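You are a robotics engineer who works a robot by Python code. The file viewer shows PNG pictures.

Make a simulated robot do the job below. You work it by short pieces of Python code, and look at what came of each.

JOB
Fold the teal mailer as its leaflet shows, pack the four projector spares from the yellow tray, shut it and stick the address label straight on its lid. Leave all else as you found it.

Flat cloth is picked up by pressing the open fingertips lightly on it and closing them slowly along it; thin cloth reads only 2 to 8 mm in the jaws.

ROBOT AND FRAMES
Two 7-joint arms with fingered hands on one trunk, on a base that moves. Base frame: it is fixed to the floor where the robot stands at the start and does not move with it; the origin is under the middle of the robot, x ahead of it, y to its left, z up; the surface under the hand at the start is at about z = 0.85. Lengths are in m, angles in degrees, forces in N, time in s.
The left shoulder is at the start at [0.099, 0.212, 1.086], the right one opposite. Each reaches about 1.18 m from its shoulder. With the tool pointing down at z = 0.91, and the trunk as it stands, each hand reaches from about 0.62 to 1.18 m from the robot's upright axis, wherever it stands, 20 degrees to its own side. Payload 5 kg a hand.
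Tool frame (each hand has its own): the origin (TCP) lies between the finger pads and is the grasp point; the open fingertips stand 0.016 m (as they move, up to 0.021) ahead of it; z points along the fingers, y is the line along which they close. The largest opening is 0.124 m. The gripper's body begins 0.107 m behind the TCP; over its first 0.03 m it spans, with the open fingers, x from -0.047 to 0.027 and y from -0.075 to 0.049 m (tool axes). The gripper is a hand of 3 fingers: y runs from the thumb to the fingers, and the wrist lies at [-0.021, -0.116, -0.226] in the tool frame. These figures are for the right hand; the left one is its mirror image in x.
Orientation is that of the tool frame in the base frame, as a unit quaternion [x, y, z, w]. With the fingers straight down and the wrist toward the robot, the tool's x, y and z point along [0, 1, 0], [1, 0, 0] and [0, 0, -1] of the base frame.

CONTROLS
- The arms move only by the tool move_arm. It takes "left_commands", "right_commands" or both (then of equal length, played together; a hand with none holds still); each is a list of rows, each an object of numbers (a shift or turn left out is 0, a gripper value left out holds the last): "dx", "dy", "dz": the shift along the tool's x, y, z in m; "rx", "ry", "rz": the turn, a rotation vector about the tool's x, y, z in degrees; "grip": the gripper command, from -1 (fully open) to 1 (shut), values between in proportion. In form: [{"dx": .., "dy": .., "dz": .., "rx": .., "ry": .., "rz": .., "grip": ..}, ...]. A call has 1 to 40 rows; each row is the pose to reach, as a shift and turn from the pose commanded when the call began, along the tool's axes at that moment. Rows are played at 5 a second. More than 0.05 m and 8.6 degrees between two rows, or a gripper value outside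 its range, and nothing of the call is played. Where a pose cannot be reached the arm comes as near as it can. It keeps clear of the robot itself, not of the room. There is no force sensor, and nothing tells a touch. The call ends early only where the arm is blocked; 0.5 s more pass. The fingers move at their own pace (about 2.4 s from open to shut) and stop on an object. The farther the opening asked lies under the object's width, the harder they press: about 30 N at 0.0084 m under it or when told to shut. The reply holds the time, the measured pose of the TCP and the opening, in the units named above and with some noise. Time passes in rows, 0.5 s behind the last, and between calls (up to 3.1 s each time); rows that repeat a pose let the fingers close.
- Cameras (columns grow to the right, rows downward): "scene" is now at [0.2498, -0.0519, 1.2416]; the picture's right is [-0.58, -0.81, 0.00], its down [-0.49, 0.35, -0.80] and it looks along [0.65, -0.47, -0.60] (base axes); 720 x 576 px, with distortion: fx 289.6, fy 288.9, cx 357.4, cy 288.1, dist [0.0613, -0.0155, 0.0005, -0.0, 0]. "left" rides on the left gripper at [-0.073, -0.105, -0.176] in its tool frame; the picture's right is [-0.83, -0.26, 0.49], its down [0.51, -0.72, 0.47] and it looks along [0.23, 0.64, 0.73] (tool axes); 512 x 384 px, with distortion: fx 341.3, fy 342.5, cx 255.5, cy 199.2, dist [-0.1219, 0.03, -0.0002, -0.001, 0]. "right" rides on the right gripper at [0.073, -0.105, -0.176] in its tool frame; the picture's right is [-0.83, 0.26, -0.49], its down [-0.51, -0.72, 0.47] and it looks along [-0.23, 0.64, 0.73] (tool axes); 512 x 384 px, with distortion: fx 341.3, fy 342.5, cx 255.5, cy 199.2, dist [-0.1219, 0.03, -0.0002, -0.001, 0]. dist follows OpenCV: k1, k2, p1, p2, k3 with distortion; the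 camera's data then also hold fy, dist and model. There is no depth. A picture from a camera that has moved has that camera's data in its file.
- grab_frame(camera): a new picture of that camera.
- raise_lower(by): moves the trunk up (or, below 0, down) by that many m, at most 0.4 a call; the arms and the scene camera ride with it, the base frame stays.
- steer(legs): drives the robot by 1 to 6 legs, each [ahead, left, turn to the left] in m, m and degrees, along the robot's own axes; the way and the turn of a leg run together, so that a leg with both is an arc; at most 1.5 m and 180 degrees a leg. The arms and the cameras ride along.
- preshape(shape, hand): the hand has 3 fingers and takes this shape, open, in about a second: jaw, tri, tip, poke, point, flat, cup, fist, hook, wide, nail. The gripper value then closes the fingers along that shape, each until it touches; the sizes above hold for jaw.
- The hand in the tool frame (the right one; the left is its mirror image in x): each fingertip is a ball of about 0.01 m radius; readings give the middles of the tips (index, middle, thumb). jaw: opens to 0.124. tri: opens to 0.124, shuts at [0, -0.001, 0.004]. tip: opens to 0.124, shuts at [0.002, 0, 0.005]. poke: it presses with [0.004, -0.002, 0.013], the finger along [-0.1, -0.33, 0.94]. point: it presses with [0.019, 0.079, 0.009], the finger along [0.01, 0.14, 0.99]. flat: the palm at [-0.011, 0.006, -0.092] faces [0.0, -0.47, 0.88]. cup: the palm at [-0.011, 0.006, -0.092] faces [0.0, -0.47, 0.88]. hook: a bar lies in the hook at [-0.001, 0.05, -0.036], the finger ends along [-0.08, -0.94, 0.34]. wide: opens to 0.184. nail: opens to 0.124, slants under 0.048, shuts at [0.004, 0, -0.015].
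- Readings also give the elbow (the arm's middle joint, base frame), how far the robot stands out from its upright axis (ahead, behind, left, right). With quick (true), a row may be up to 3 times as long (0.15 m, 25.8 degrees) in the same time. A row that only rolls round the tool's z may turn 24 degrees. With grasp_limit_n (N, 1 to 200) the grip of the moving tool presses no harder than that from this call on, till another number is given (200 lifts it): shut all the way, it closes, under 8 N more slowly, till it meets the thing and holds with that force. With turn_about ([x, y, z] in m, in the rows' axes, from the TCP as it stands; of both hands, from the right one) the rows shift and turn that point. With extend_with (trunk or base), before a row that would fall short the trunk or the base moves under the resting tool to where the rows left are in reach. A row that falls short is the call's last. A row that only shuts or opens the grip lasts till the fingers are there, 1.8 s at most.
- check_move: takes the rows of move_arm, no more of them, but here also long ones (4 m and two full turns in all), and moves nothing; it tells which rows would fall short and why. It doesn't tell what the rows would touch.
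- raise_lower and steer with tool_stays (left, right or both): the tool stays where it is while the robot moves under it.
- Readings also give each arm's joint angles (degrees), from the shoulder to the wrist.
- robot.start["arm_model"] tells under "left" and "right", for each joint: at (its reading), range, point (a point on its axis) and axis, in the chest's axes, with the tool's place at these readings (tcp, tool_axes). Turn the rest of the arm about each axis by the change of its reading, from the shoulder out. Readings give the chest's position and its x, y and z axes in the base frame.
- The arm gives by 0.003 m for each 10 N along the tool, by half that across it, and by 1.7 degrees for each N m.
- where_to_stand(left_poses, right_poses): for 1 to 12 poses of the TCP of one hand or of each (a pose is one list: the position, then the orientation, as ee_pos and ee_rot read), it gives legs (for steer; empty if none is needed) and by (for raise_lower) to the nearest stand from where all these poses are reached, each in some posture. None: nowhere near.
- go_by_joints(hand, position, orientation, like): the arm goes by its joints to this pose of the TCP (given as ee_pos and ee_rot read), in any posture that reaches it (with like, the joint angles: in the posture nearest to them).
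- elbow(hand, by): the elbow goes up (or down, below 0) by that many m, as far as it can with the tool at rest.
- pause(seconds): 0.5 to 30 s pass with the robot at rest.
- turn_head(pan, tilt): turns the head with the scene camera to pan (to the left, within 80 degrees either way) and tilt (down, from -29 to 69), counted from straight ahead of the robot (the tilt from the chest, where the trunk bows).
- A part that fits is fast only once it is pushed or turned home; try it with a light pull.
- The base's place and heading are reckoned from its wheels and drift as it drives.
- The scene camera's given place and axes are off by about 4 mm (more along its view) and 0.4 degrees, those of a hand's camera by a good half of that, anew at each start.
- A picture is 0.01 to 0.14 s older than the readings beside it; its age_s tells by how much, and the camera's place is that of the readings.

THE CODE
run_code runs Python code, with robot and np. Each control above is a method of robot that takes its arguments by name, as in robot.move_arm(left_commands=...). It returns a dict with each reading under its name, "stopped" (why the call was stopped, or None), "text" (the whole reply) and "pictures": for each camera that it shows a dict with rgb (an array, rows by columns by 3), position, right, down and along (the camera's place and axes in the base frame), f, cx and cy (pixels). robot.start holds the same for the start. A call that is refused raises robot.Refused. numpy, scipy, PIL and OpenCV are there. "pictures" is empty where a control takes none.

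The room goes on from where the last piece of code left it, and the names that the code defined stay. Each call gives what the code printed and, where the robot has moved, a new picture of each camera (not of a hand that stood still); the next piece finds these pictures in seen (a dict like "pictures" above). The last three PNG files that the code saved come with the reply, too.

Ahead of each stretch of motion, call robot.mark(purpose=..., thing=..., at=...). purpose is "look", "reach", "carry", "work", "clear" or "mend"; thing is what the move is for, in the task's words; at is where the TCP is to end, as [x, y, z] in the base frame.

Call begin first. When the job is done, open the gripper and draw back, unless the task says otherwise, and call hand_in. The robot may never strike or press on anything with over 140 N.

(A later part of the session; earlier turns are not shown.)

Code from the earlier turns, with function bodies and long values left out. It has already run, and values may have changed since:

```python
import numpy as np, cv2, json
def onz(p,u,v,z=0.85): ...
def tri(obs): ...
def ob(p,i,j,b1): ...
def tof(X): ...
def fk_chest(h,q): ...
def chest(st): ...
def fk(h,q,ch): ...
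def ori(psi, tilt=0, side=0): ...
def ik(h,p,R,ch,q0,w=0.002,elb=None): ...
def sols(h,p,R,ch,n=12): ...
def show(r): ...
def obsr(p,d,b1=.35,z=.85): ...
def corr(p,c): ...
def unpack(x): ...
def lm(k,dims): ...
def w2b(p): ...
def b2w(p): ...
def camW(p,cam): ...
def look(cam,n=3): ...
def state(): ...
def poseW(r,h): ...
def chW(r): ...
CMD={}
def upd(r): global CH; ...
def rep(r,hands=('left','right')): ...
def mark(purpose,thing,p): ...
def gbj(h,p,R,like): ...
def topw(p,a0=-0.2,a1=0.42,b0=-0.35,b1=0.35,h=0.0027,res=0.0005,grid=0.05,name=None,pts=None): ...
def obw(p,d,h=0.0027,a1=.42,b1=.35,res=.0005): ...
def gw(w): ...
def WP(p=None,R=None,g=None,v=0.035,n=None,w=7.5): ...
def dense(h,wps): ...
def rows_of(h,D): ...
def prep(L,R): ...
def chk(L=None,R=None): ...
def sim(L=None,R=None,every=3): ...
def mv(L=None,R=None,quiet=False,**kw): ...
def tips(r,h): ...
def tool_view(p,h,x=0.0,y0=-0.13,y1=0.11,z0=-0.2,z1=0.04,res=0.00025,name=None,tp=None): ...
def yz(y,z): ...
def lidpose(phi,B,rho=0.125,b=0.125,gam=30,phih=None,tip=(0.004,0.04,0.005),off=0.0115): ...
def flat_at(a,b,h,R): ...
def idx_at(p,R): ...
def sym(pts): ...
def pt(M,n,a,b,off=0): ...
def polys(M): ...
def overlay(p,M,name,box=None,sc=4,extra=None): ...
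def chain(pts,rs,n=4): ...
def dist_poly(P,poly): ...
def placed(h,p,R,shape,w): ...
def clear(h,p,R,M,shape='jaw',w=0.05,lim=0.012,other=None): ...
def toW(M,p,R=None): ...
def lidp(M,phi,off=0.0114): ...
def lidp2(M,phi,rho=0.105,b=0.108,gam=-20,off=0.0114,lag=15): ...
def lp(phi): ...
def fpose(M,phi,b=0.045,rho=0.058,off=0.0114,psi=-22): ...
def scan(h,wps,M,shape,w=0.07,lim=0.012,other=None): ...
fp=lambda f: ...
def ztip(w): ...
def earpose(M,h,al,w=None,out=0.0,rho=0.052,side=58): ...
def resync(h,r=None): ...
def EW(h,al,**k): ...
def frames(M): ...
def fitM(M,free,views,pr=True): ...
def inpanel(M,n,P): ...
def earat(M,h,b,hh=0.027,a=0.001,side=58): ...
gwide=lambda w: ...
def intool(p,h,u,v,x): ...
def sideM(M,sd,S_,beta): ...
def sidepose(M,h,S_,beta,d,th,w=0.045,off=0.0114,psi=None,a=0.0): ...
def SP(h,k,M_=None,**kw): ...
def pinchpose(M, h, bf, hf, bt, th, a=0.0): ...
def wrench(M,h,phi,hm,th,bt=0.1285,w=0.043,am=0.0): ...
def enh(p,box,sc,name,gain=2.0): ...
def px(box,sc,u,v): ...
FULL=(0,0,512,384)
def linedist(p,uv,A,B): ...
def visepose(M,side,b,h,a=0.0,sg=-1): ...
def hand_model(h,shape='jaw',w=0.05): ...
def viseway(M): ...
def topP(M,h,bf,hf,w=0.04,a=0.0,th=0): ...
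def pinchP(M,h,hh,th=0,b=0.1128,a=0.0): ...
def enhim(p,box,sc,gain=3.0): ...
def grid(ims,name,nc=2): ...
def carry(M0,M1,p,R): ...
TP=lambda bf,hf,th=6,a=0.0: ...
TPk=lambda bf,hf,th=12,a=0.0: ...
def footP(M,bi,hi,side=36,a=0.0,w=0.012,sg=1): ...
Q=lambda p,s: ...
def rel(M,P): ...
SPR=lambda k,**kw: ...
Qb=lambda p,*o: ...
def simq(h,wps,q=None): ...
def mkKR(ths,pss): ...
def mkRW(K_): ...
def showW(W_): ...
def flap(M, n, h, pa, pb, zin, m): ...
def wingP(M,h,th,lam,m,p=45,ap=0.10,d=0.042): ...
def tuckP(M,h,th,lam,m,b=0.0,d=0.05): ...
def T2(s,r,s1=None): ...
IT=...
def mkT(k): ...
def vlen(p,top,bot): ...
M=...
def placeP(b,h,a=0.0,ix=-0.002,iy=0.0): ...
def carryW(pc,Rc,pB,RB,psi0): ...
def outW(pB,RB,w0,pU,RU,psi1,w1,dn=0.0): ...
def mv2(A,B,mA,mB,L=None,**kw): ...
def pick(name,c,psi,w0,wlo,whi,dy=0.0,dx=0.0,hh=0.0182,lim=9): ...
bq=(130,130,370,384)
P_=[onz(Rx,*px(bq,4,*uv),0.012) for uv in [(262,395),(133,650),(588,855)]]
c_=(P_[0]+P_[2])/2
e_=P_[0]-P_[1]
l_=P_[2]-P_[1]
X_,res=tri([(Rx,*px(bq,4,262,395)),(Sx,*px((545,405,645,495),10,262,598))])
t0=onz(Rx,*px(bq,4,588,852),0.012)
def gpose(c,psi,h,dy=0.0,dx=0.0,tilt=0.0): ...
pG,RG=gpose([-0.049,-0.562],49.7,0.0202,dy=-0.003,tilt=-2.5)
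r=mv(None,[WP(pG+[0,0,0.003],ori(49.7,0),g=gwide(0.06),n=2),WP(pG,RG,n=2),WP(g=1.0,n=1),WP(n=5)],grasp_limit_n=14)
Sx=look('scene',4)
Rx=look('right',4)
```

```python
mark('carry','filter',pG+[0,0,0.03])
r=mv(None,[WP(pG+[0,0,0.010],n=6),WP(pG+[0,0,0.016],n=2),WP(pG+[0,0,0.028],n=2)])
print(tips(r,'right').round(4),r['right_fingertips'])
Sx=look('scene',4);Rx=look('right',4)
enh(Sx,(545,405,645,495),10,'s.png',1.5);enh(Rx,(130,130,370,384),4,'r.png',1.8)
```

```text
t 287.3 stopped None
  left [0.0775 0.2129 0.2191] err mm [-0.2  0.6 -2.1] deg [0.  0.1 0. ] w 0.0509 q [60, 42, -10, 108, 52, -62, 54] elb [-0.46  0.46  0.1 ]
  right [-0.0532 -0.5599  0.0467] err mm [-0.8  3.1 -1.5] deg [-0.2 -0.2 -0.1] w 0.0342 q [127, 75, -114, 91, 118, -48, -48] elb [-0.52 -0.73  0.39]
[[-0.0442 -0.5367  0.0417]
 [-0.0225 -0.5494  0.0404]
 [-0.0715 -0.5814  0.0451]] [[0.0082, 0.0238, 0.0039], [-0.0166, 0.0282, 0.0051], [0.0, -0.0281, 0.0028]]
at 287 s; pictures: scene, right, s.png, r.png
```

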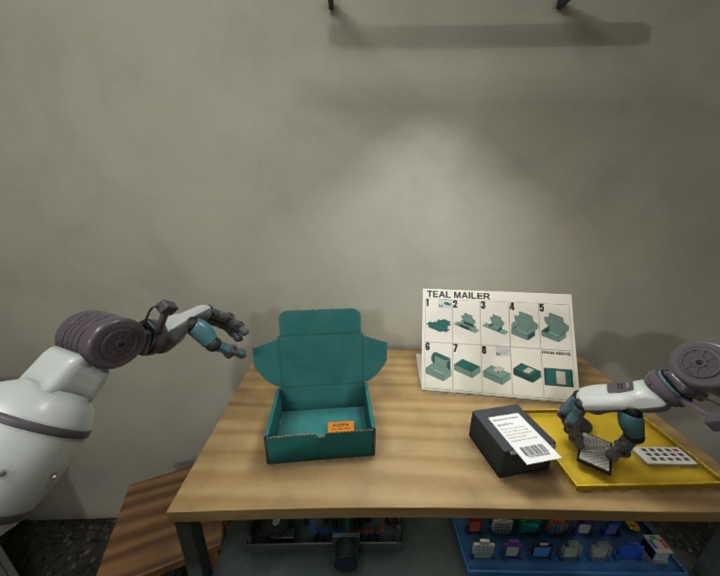

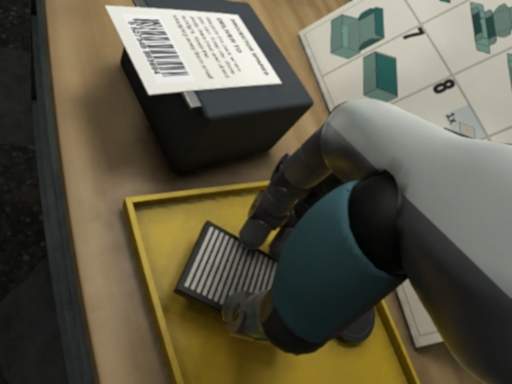

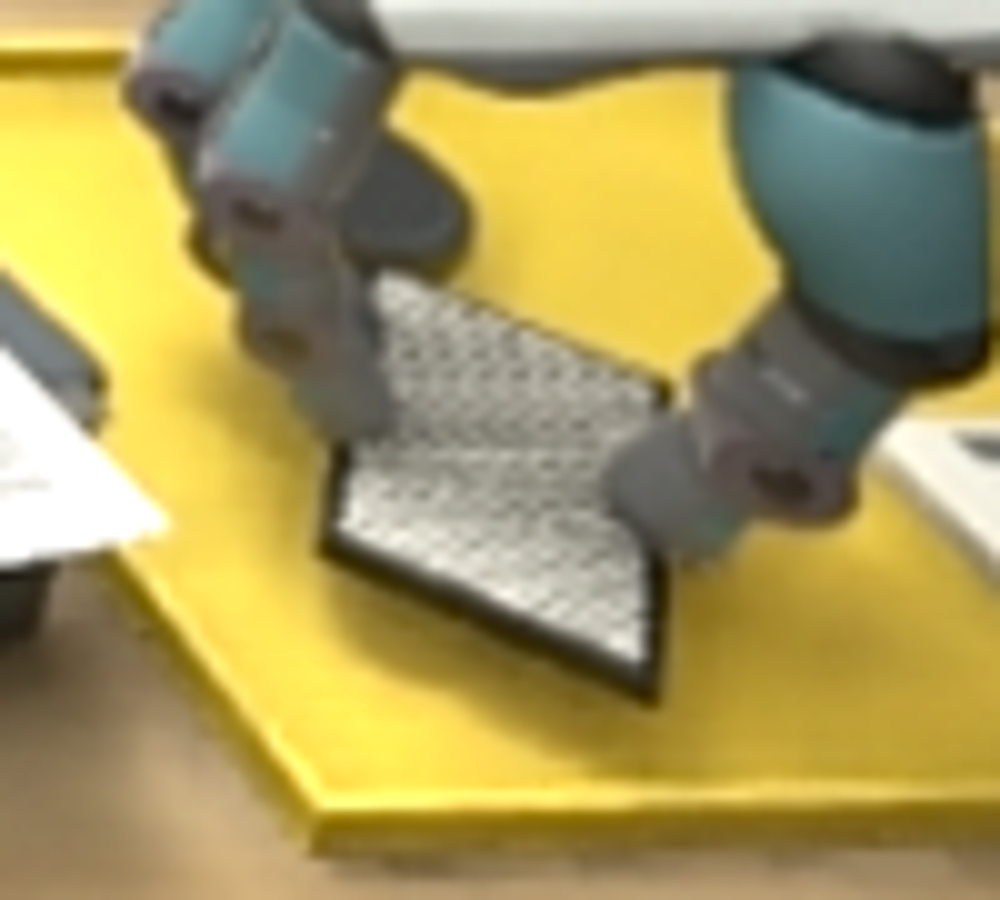

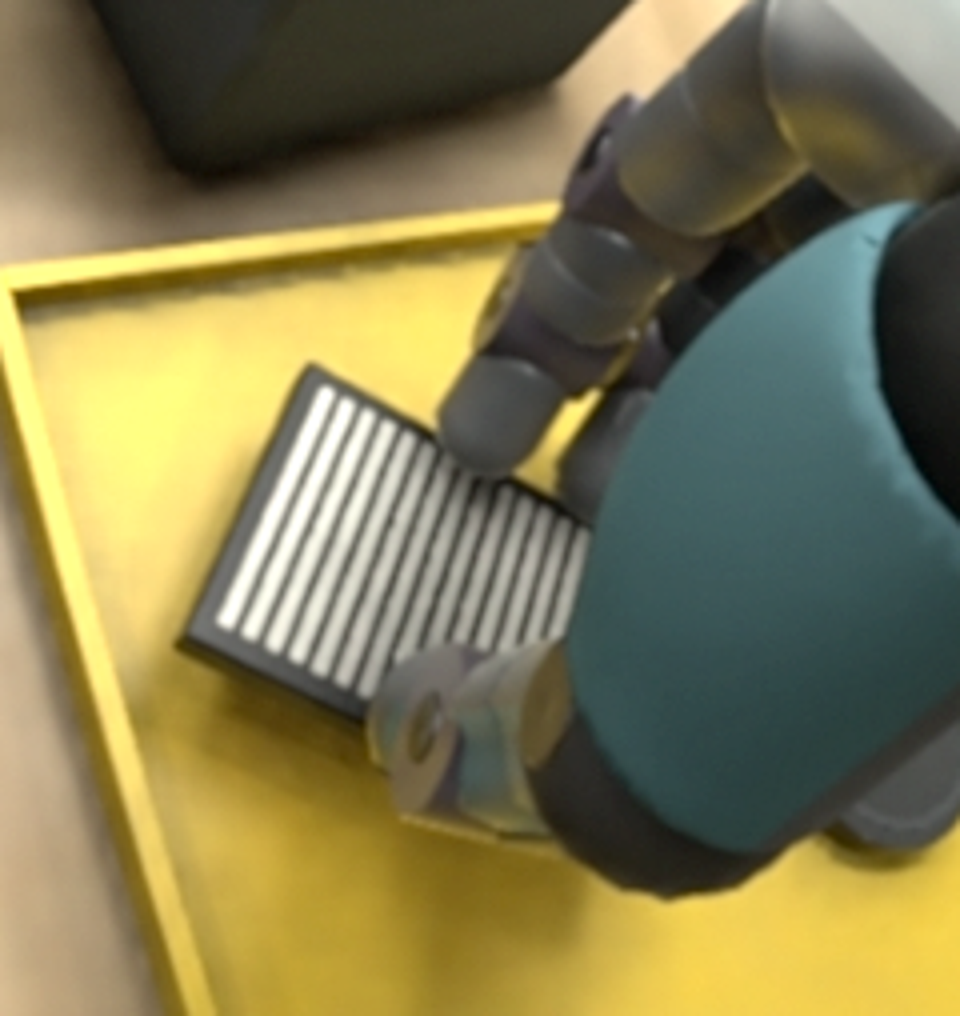

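```python
bf=(545,405,645,495);pT,RT=poseW(r,'right')
for s_,r_ in [((322,540),(312,365)),((658,688),(180,637))]:
    X_,res=tri([(Sx,*px(bf,10,*s_)),(Rx,*px(bq,4,*r_))]);print(X_.round(4),res,'tool',((X_-pT)@RT).round(4))
print(onz(Sx,*px(bf,10,672,385),0.031).round(4),((onz(Sx,*px(bf,10,672,385),0.031)-pT)@RT).round(4))
print('fuse',[rel(M,onz(Sx,*px((240,295,440,475),5,u,v),0.011)) for u,v in [(441,640),(571,635)]])
```

```text
[-0.0671 -0.52    0.0268] [[-0.2, -0.3], [-0.7, 0.4]] tool [0.0365 0.0224 0.0188]
[-0.1017 -0.5596  0.0295] [[0.3, 0.3], [0.8, -0.6]] tool [ 0.0372 -0.0303  0.0184]
[-0.0317 -0.6191  0.031 ] [-0.0547 -0.0304  0.0173]
fuse [array([ 0.0121, -0.0125,  0.011 ]), array([ 0.0098, -0.0771,  0.011 ])]
at 287 s; pictures: none, as the robot has not moved
```

```python
pB,RB=placeP(0.041,0.0268,-0.006,-0.008,-0.004)
pc,Rc=CMD['right']
RW1=[WP([-0.045,-0.558,0.085],ori(47,-1),v=0.02),WP([-0.035,-0.54,0.122],ori(42),v=0.025)]
RW2=[WP([-0.01,-0.42,0.132],ori(30),v=0.035),WP([0.004,-0.12,0.13],ori(8),v=0.04),WP(pB*[1,1,0]+[-0.008,-0.02,0.118],RB,v=0.035),WP(pB+[-0.002,0,0.05],RB,v=0.03),WP(pB+[0,0,0.008],RB,v=0.022),WP(pB,RB,n=2)]
scan('right',RW1+RW2,M,'jaw',0.05,0.003,placed('left',*CMD['left'],'jaw',0.05));chk(None,RW1+RW2)
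mark('carry','filter',pB)
r=mv(None,RW1)
if abs(r['right_width']-0.0342)<0.0025: r=mv(None,RW2)
print(r['right_fingertips'])
Sx=look('scene',4);Rx=look('right',3)
enh(Sx,(240,295,440,475),5,'s.png',1.5);enh(Rx,FULL,2.2,'r.png',1.7)
```

```text
27 rows: every row is in reach
right fingertips at the last pose, as now bent (base frame): [[0.799, -0.124, 0.873], [0.796, -0.148, 0.872], [0.746, -0.118, 0.874]]
t 288.8 stopped None
  left [0.0772 0.2124 0.2184] err mm [-0.4  0.1 -2.8] deg [0.  0.1 0. ] w 0.0509 q [59, 42, -10, 107, 52, -62, 53] elb [-0.46  0.47  0.1 ]
  right [-0.0353 -0.5402  0.1215] err mm [-0.3 -0.2 -0.5] deg [ 0.1 -0.1  0. ] w 0.0341 q [130, 76, -111, 94, 112, -49, -33] elb [-0.53 -0.73  0.41]
t 293.8 stopped None
  left [0.0771 0.2125 0.2189] err mm [-0.6  0.2 -2.3] deg [0.  0.1 0. ] w 0.0509 q [60, 42, -10, 107, 52, -62, 54] elb [-0.45  0.46  0.1 ]
  right [0.0198 0.0707 0.0258] err mm [-0.4  0.5 -1. ] deg [-0.1 -0.4 -0. ] w 0.0336 q [122, 14, -111, 95, 52, -65, 91] elb [-0.21 -0.36  0.41]
[[0.0082, 0.0238, 0.0039], [-0.0166, 0.0282, 0.0051], [0.0, -0.0281, 0.0028]]
at 294 s; pictures: scene, right, s.png, r.png
```

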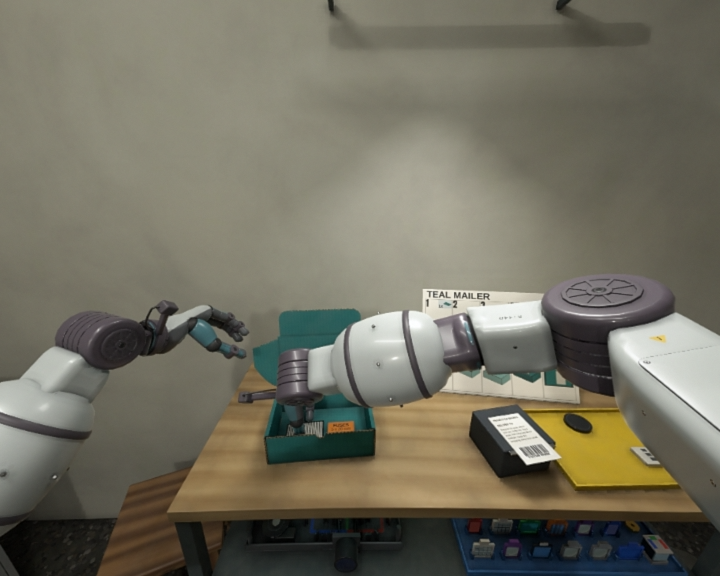

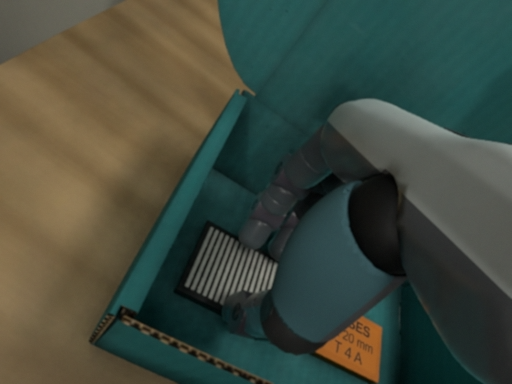

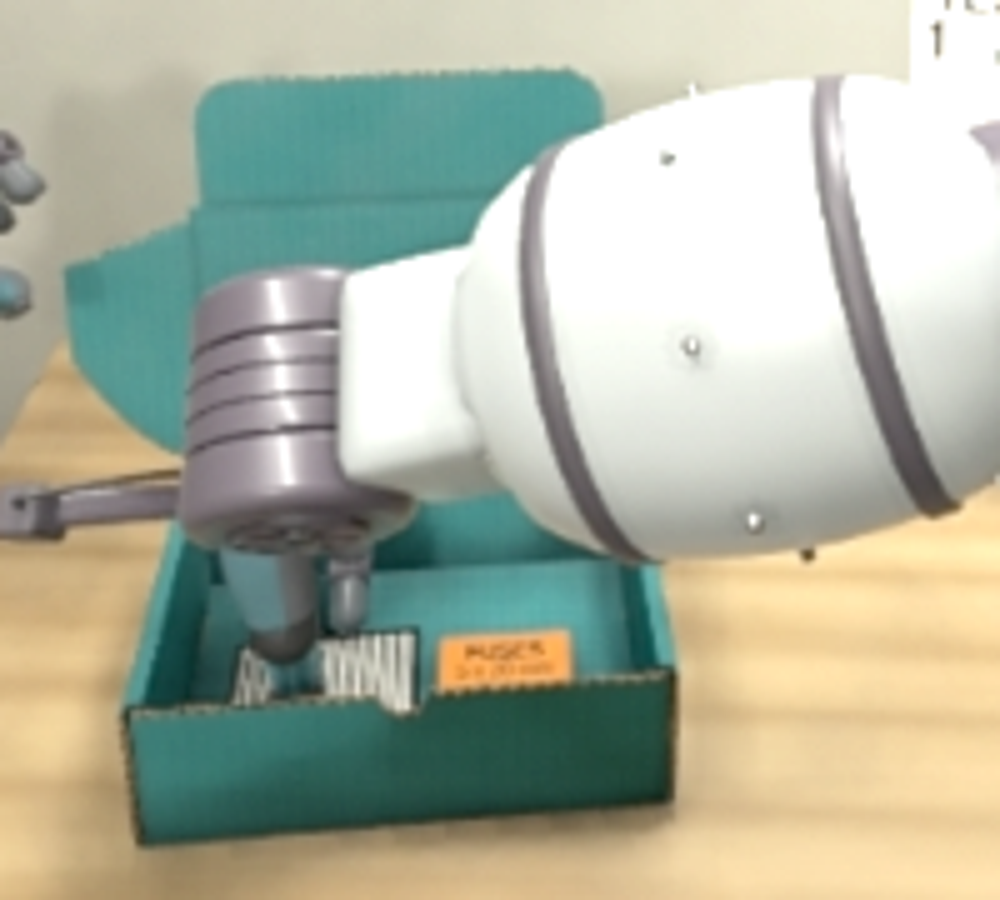

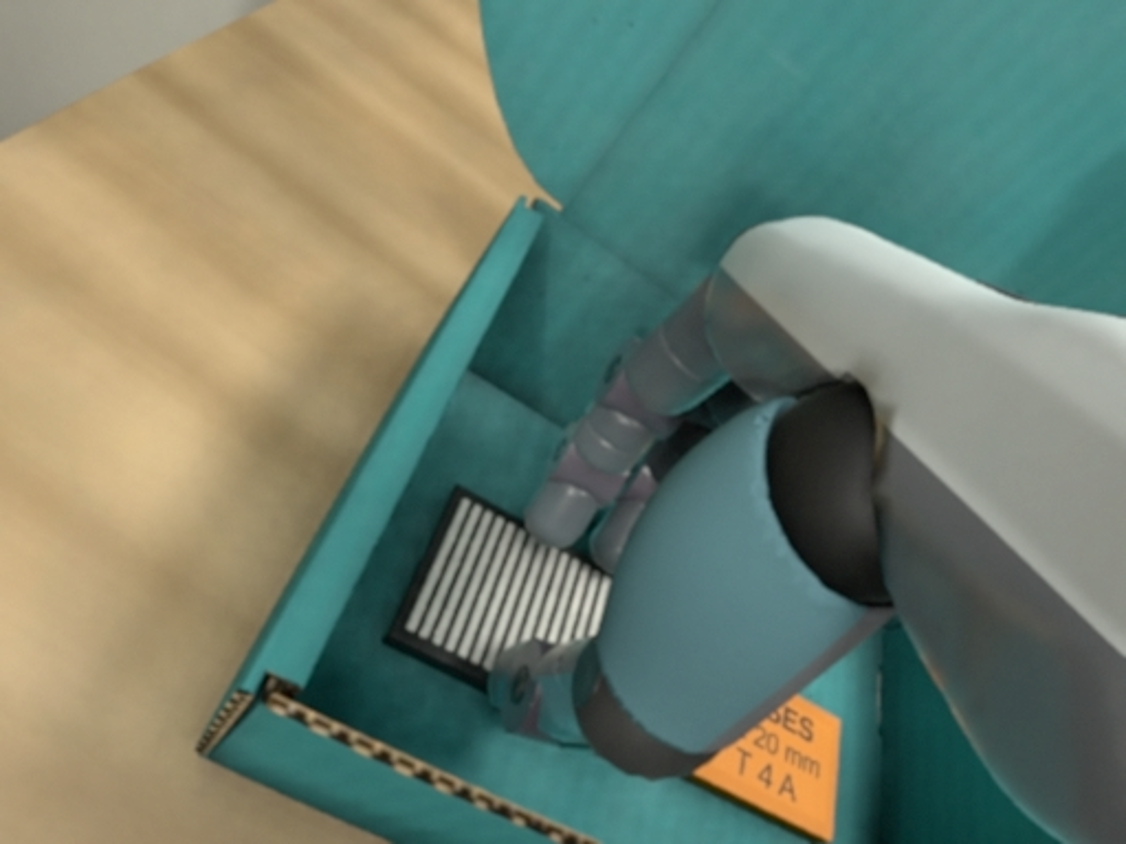

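```python
pU,RU=gpose(IT['remote']['c'],0,0.06,dx=0.004)
A,B=outW(pB,RB,0.05,pU,RU,0,0.054,0.0)
chk(None,A+B)
mark('reach',"remote",pU)
r=mv(None,A+B)
Sx=look('scene',4);R8=look('right',6)
enh(Sx,(240,295,440,475),5,'s.png',1.5)
topw(R8,-0.13,0.11,-0.82,-0.54,h=0.011,res=0.00025,grid=0.02,name='tr.png')
```

```text
27 rows: every row is in reach
right fingertips at the last pose, as now bent (base frame): [[0.485, -0.851, 0.906], [0.48, -0.875, 0.905], [0.433, -0.841, 0.907]]
t 300.4 stopped None
  left [0.0773 0.2139 0.2187] err mm [-0.3  1.6 -2.5] deg [0.  0.1 0. ] w 0.0509 q [59, 42, -10, 107, 52, -62, 53] elb [-0.46  0.47  0.1 ]
  right [-0.0412 -0.7176  0.0602] err mm [-0.2  0.4  0.2] deg [ 0.1 -0.1  0.1] w 0.0517 q [127, 82, -114, 89, 87, -39, 8] elb [-0.58 -0.74  0.39]
at 300 s; pictures: scene, right, s.png, tr.png
```

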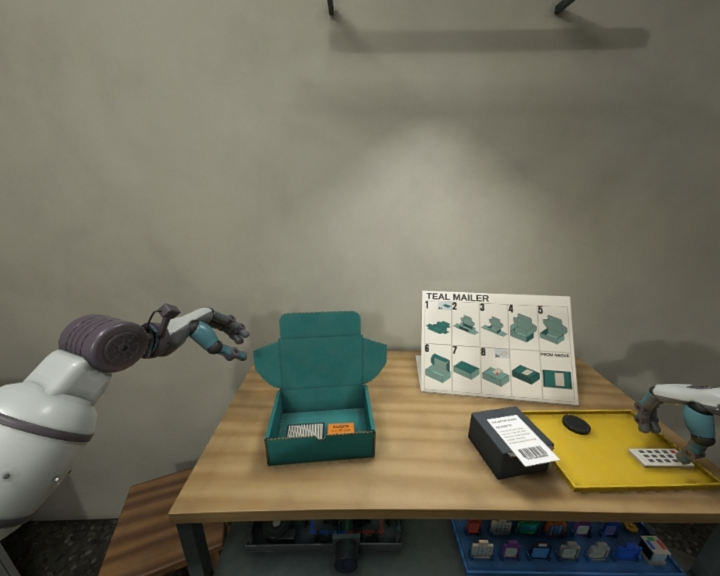

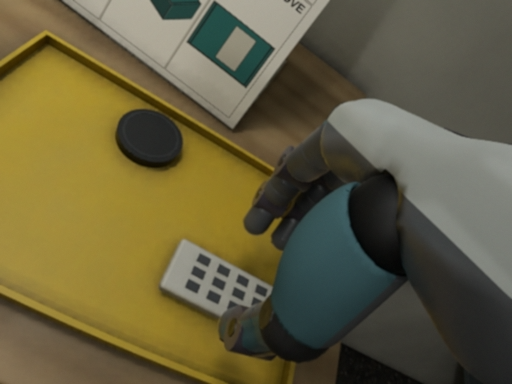

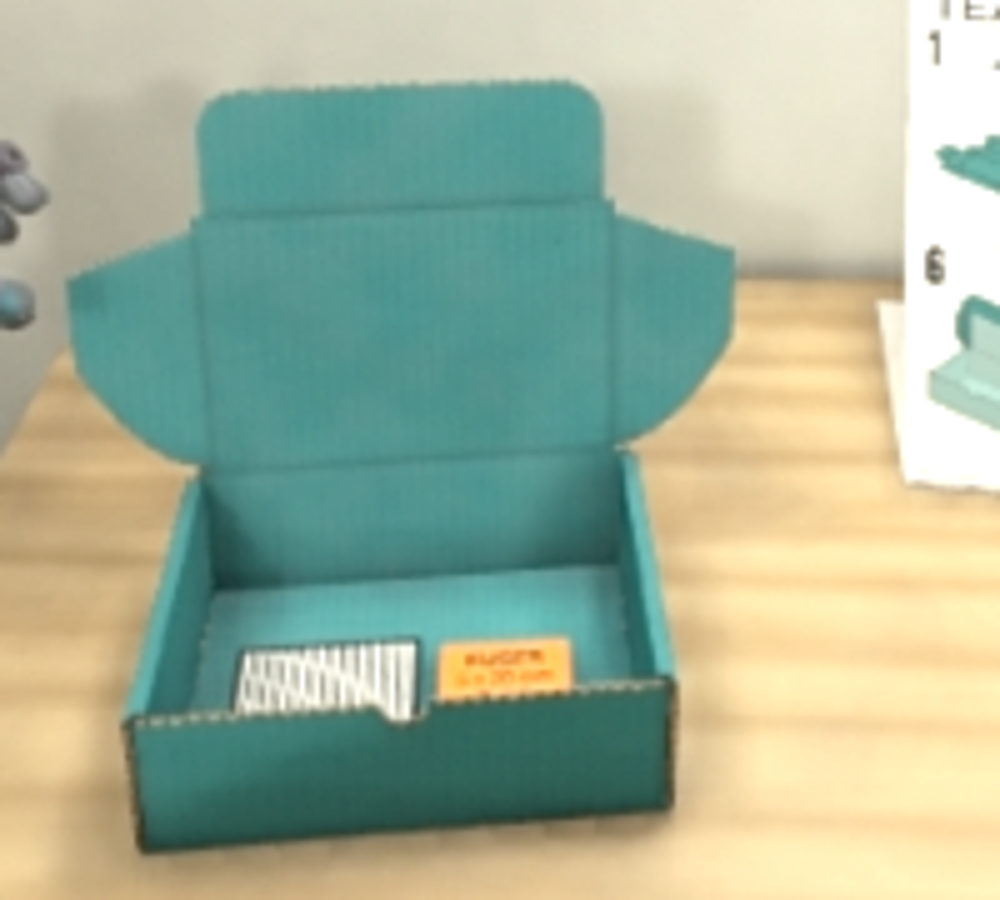

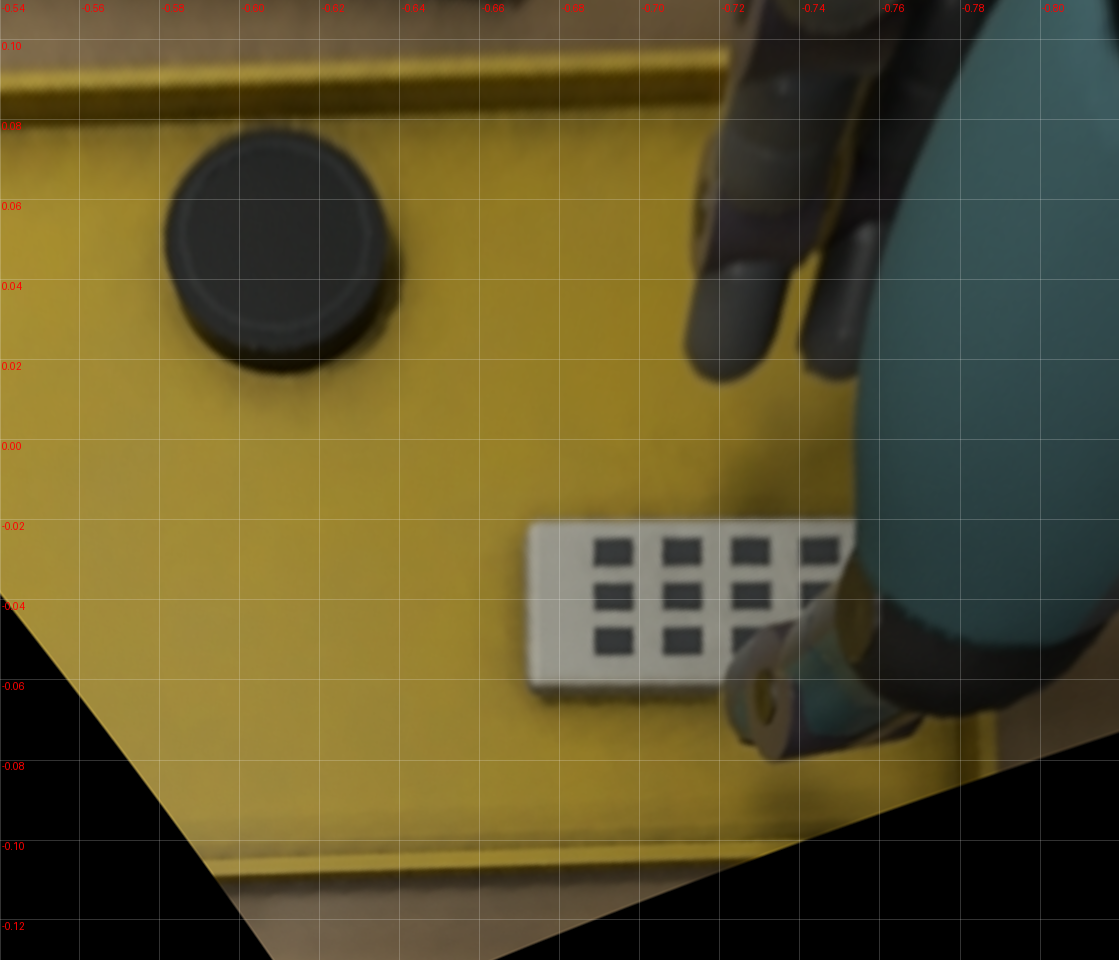

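```python
def pick(name,c,psi,w0,wlo,whi,dy=0.0,dx=0.0,hh=0.0200,tilt=-1.5,lim=14):
    pG,RG=gpose(c,psi,hh,dy=dy,dx=dx,tilt=tilt)
    mark('reach',name,pG)
    r=mv(None,[WP(pG+[0,0,0.016],RG,g=gwide(w0),v=0.025),WP(pG+[0,0,0.004],n=1),WP(pG,n=1),WP(g=1.0,n=1),WP(n=4)],grasp_limit_n=lim)
    print(tips(r,'right').round(4))
    if wlo<r['right_width']<whi:
        mark('carry',name,pG+[0,0,0.03])
        r=mv(None,[WP(pG+[0,0,0.010],n=6),WP(pG+[0,0,0.016],n=2),WP(pG+[0,0,0.028],n=2)])
        print(tips(r,'right').round(4),r['right_fingertips'])
    return r
r=pick('remote',[-0.041,-0.724],0.3,0.052,0.02,0.041,dx=0.001)
Sx=look('scene',4);Rx=look('right',4)
bm=(615,400,715,490);enh(Sx,bm,10,'s.png',1.5);enh(Rx,bq,4,'r.png',1.8)
```

```text
t 303.2 stopped None
  left [0.0773 0.2142 0.2185] err mm [-0.3  1.9 -2.7] deg [0.  0.1 0. ] w 0.0509 q [59, 42, -10, 107, 52, -62, 53] elb [-0.46  0.47  0.1 ]
  right [-0.04   -0.7201  0.0213] err mm [1.  0.9 1.3] deg [ 0.1  0.1 -0.3] w 0.0348 q [123, 81, -114, 86, 88, -36, 7] elb [-0.57 -0.74  0.39]
[[-0.0153 -0.7114  0.0151]
 [-0.0131 -0.7358  0.0153]
 [-0.07   -0.7196  0.0186]]
t 305.7 stopped None
  left [0.0775 0.214  0.2185] err mm [-0.1  1.6 -2.7] deg [0.  0.1 0. ] w 0.0509 q [59, 42, -10, 107, 52, -62, 53] elb [-0.46  0.47  0.1 ]
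  right [-0.0395 -0.7214  0.0476] err mm [ 1.6 -0.4 -0.4] deg [ 0.1 -0.  -0.2] w 0.0268 q [124, 82, -112, 87, 88, -40, 7] elb [-0.58 -0.74  0.39]
[[-0.0199 -0.7123  0.0425]
 [-0.0176 -0.7367  0.0423]
 [-0.0641 -0.7234  0.0457]] [[0.0091, 0.0197, 0.0046], [-0.0153, 0.022, 0.0047], [-0.0019, -0.0246, 0.0025]]
at 306 s; pictures: scene, right, s.png, r.png
```

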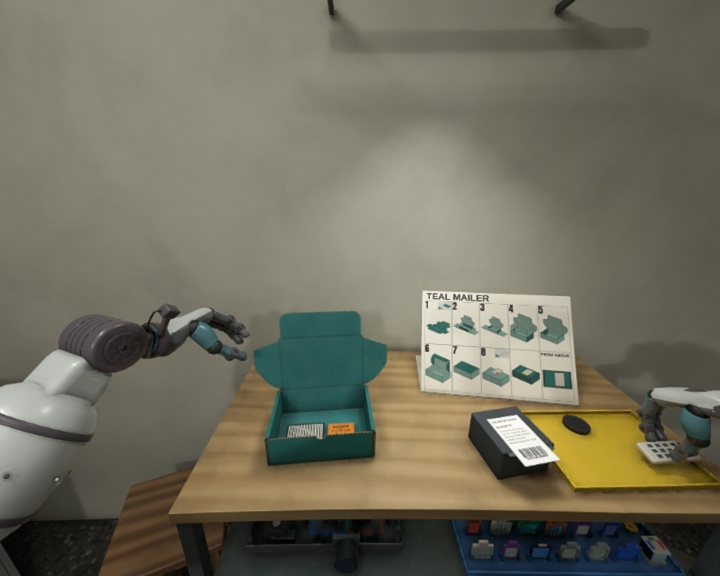

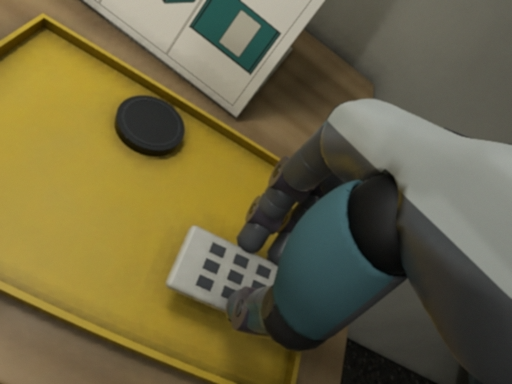

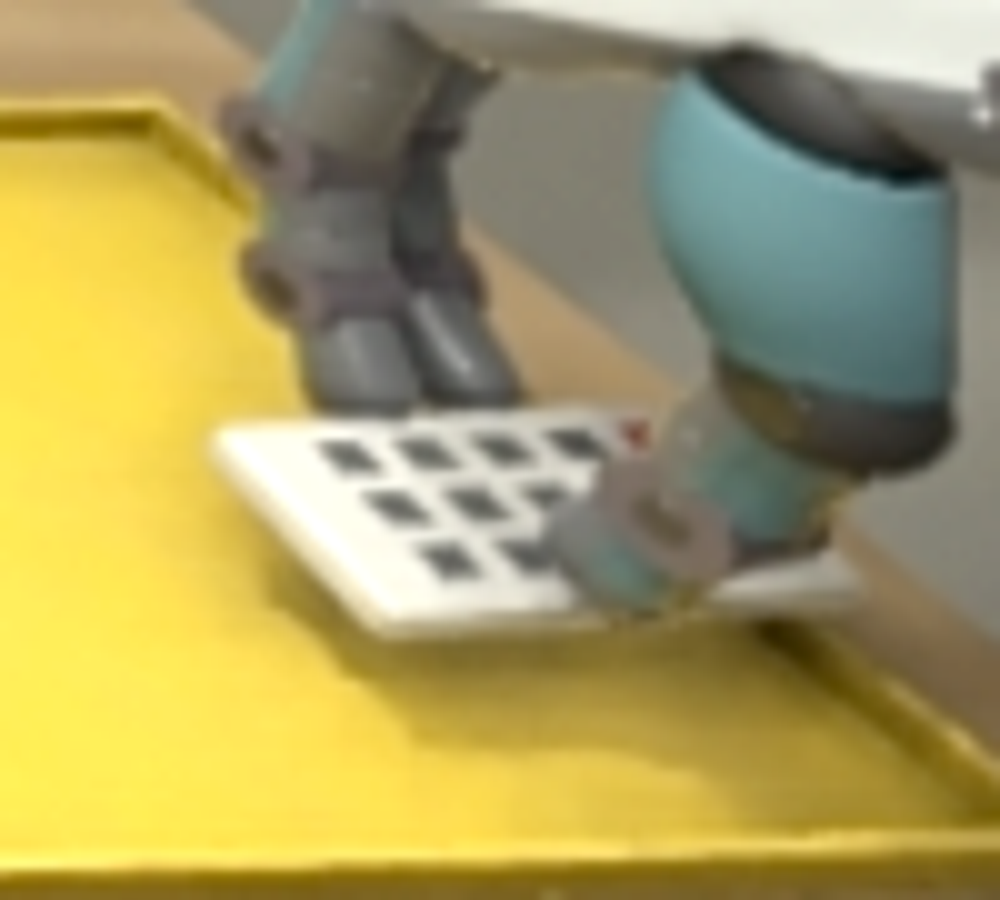

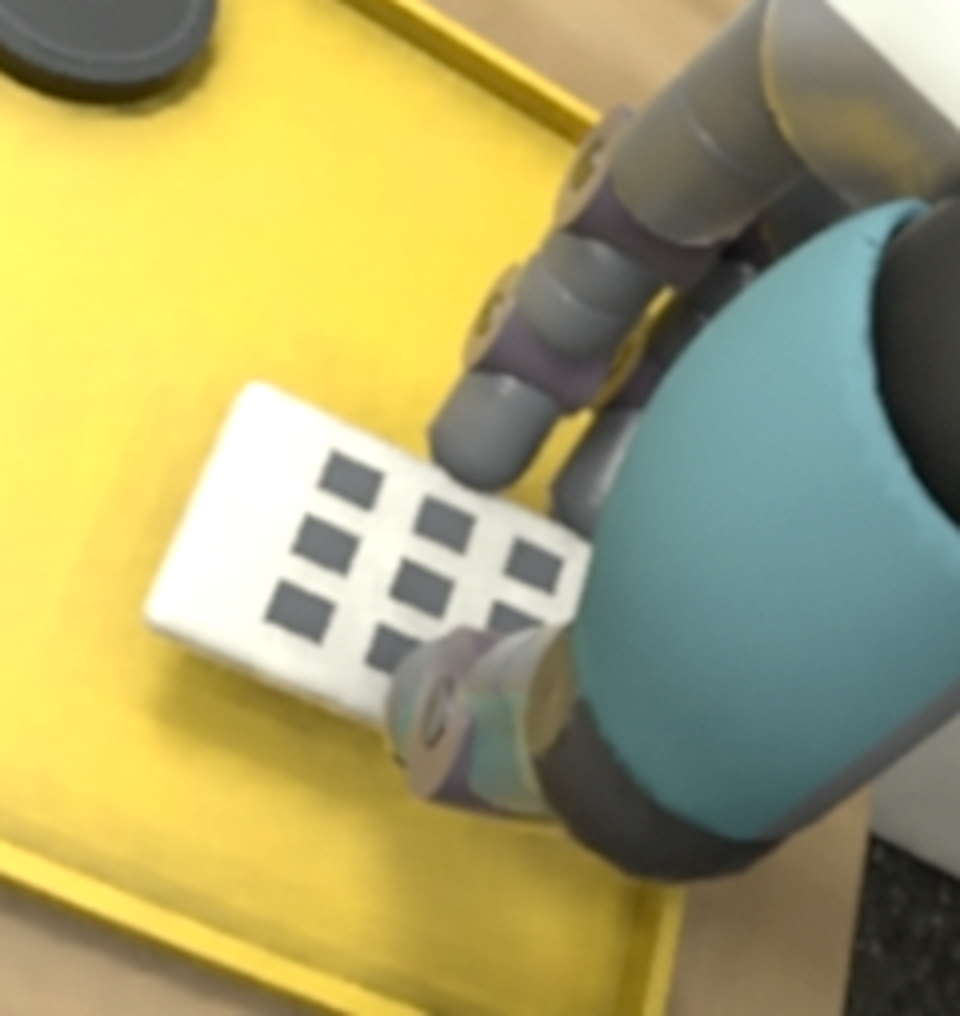

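```python
pT,RT=poseW(r,'right')
for s_,r_ in [((213,432),(252,378)),((385,622),(143,607))]:
    X_,res=tri([(Sx,*px(bm,10,*s_)),(Rx,*px(bq,4,*r_))]);print(X_.round(4),res,'tool',((X_-pT)@RT).round(4))
print([rel(M,onz(Sx,*px((240,295,440,475),5,u,v),0.011)) for u,v in [(240,644),(421,637),(441,643),(571,638)]])
pB,RB=placeP(-0.036,0.0345,-0.009,-0.003,-0.003)
pc,Rc=CMD['right']
RW1=[WP([-0.036,-0.715,0.08],ori(0.5,-0.5),v=0.02),WP([-0.028,-0.66,0.118],ori(1),v=0.03)]
RW2=[WP([-0.01,-0.54,0.132],ori(2),v=0.035),WP([0.004,-0.2,0.13],ori(4),v=0.04),WP(pB*[1,1,0]+[-0.008,-0.015,0.12],RB,v=0.035),WP(pB+[-0.002,0,0.05],RB,v=0.03),WP(pB+[0,0,0.008],RB,v=0.022),WP(pB,RB,n=2)]
scan('right',RW1+RW2,M,'jaw',0.045,0.003,placed('left',*CMD['left'],'jaw',0.05));chk(None,RW1+RW2)
```

```text
[-0.0317 -0.6731  0.0379] [[0.2, 0.3], [0.2, -0.8]] tool [0.0483 0.0081 0.0096]
[-0.0707 -0.6746  0.0305] [[0.1, 0.1], [0.1, -0.3]] tool [ 0.0469 -0.0307  0.0179]
[array([0.0246, 0.0884, 0.011 ]), array([ 0.0207, -0.0017,  0.011 ]), array([ 0.016 , -0.0119,  0.011 ]), array([ 0.0136, -0.0772,  0.011 ])]
29 rows: every row is in reach
right fingertips at the last pose, as now bent (base frame): [[0.77, -0.2, 0.881], [0.766, -0.225, 0.881], [0.724, -0.198, 0.882]]
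at 306 s; pictures: scene
```

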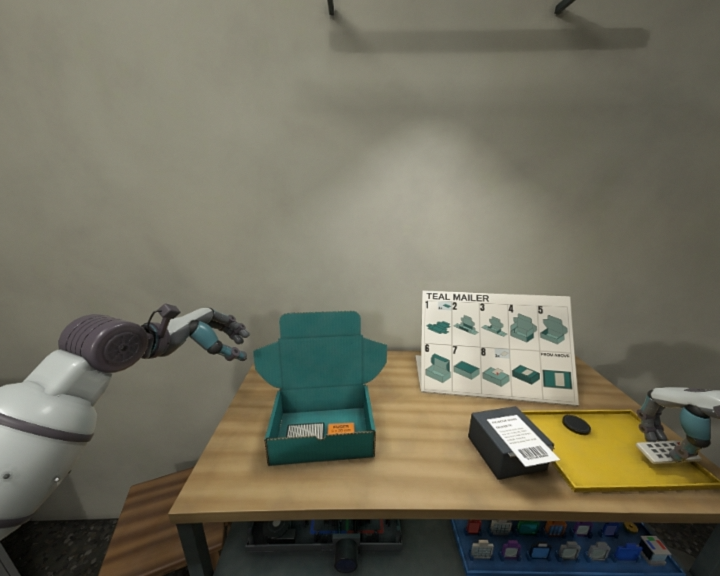

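```python
mark('carry','remote',pB)
r=mv(None,RW1);print(r['right_fingertips'])
if abs(r['right_width']-0.0268)<0.003: r=mv(None,RW2)
print(r['right_fingertips'])
Sx=look('scene',4);Rx=look('right',3)
enh(Sx,(240,295,440,475),5,'s.png',1.5);enh(Rx,FULL,2.2,'r.png',1.7)
```

```text
t 307.1 stopped None
  left [0.0787 0.2126 0.2194] err mm [ 1.1  0.3 -1.8] deg [-0.1  0.2 -0. ] w 0.0509 q [58, 42, -10, 107, 52, -61, 53] elb [-0.46  0.47  0.1 ]
  right [-0.0283 -0.6586  0.1132] err mm [-0.3  1.4 -4.8] deg [-0.2 -0.   0.1] w 0.0247 q [128, 81, -108, 95, 81, -46, 16] elb [-0.58 -0.75  0.4 ]
[[0.0086, 0.0199, 0.0047], [-0.016, 0.0222, 0.0047], [-0.0003, -0.0244, 0.0026]]
t 312.3 stopped None
  left [0.0786 0.2115 0.2211] err mm [ 0.9 -0.8 -0.1] deg [0.  0.1 0. ] w 0.0509 q [59, 42, -10, 107, 52, -62, 53] elb [-0.46  0.46  0.1 ]
  right [ 0.0235 -0.0116  0.0353] err mm [1.3 0.4 0.8] deg [-0.1 -0.1  0. ] w 0.025 q [119, 24, -108, 100, 50, -65, 86] elb [-0.23 -0.44  0.39]
[[0.0086, 0.0199, 0.0047], [-0.016, 0.0222, 0.0047], [-0.0003, -0.0244, 0.0026]]
at 312 s; pictures: scene, right, s.png, r.png
```

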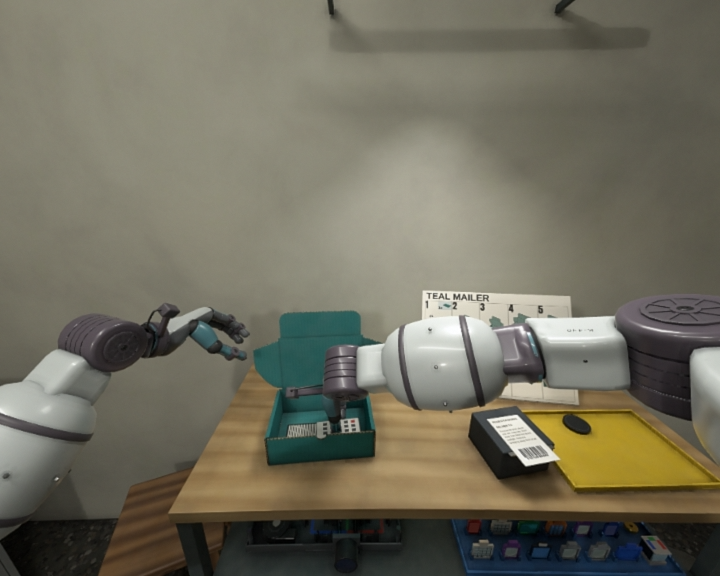

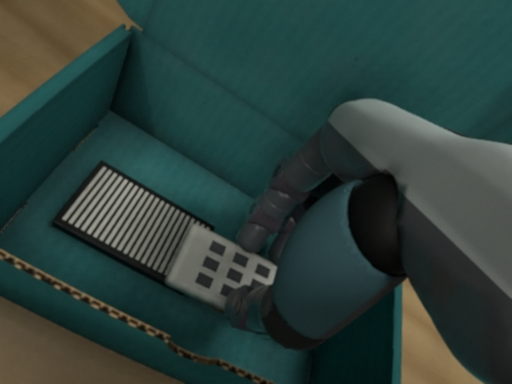

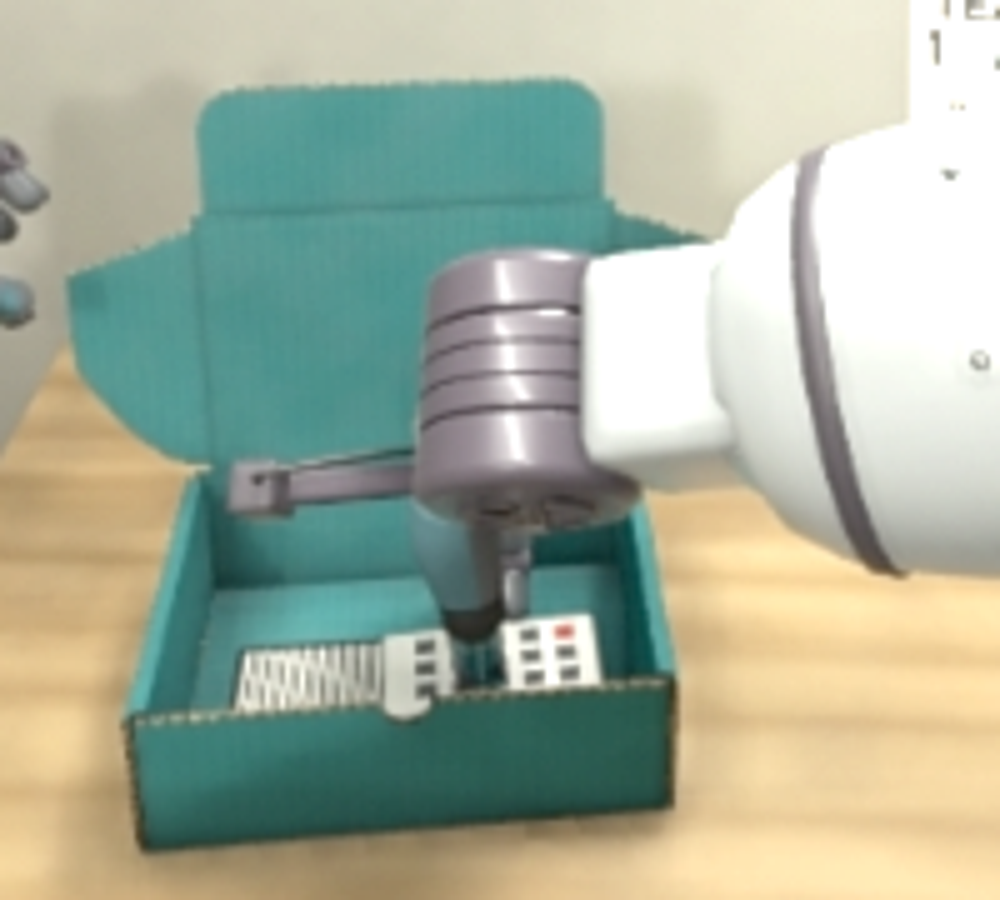

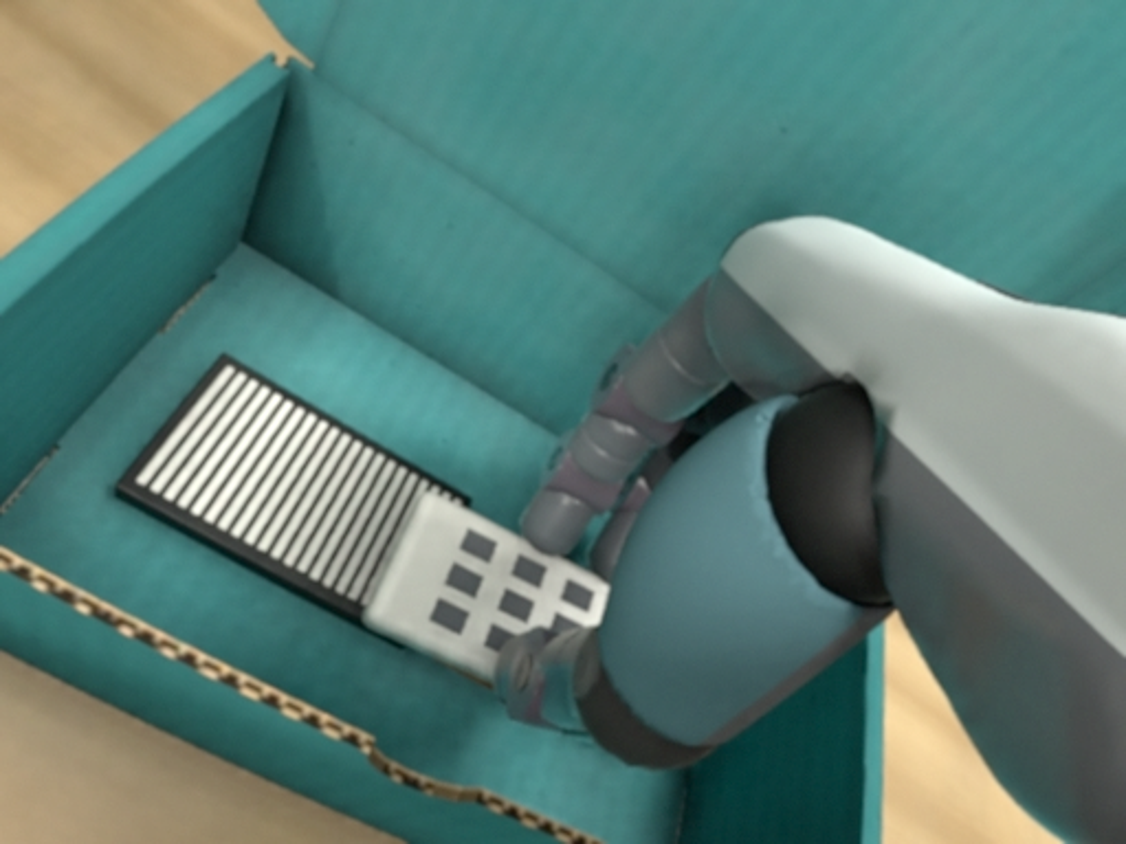

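```python
pU,RU=gpose([0.0503,-0.609],-75,0.06,dx=0.001)
A,B=outW(pB,RB,0.042,pU,RU,-75,0.064,0.001)
B[2]=WP([0.025,-0.52,0.128],ori(-62),v=0.047)
chk(None,A+B)
o=simq('right',A+B)
for q,e,el in o[2::4]+o[-1:]: print('   ',q.round(0),round(e*1000,1),el.round(2))
mark('reach',"lens cap",pU)
r=mv(None,A+B)
Sx=look('scene',4);R9=look('right',6)
enh(Sx,(240,295,440,475),5,'s.png',1.5)
topw(R9,-0.03,0.13,-0.70,-0.52,h=0.012,res=0.0002,grid=0.02,name='tr.png')
```

```text
23 rows: every row is in reach
right fingertips at the last pose, as now bent (base frame): [[0.592, -0.798, 0.905], [0.567, -0.798, 0.905], [0.586, -0.752, 0.907]]
    [ 120.   24. -108.  101.   51.  -65.   86.] 0.0 [-0.23 -0.44  0.4 ]
    [ 126.   30. -106.  106.   56.  -68.   82.] 0.0 [-0.25 -0.48  0.44]
    [ 128.   44. -108.  113.   55.  -75.   91.] 0.0 [-0.32 -0.58  0.45]
    [ 129.   55. -109.  109.   56.  -83.   99.] 0.0 [-0.38 -0.65  0.44]
    [ 128.   59. -110.   95.   58.  -87.  106.] 0.0 [-0.41 -0.66  0.43]
    [ 123.   57. -111.   85.   58.  -84.  108.] 0.0 [-0.39 -0.66  0.41]
    [ 123.   57. -111.   85.   58.  -84.  108.] 0.0 [-0.39 -0.66  0.41]
t 318.4 stopped None
  left [0.079  0.2111 0.2206] err mm [ 1.4 -1.2 -0.6] deg [0.  0.1 0. ] w 0.0509 q [59, 42, -10, 107, 52, -62, 53] elb [-0.46  0.47  0.1 ]
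  right [ 0.0552 -0.6077  0.0597] err mm [ 2.   0.5 -0.3] deg [ 0.3  0.2 -0.1] w 0.0615 q [123, 57, -112, 85, 59, -84, 109] elb [-0.4  -0.66  0.4 ]
at 318 s; pictures: scene, right, s.png, tr.png
```

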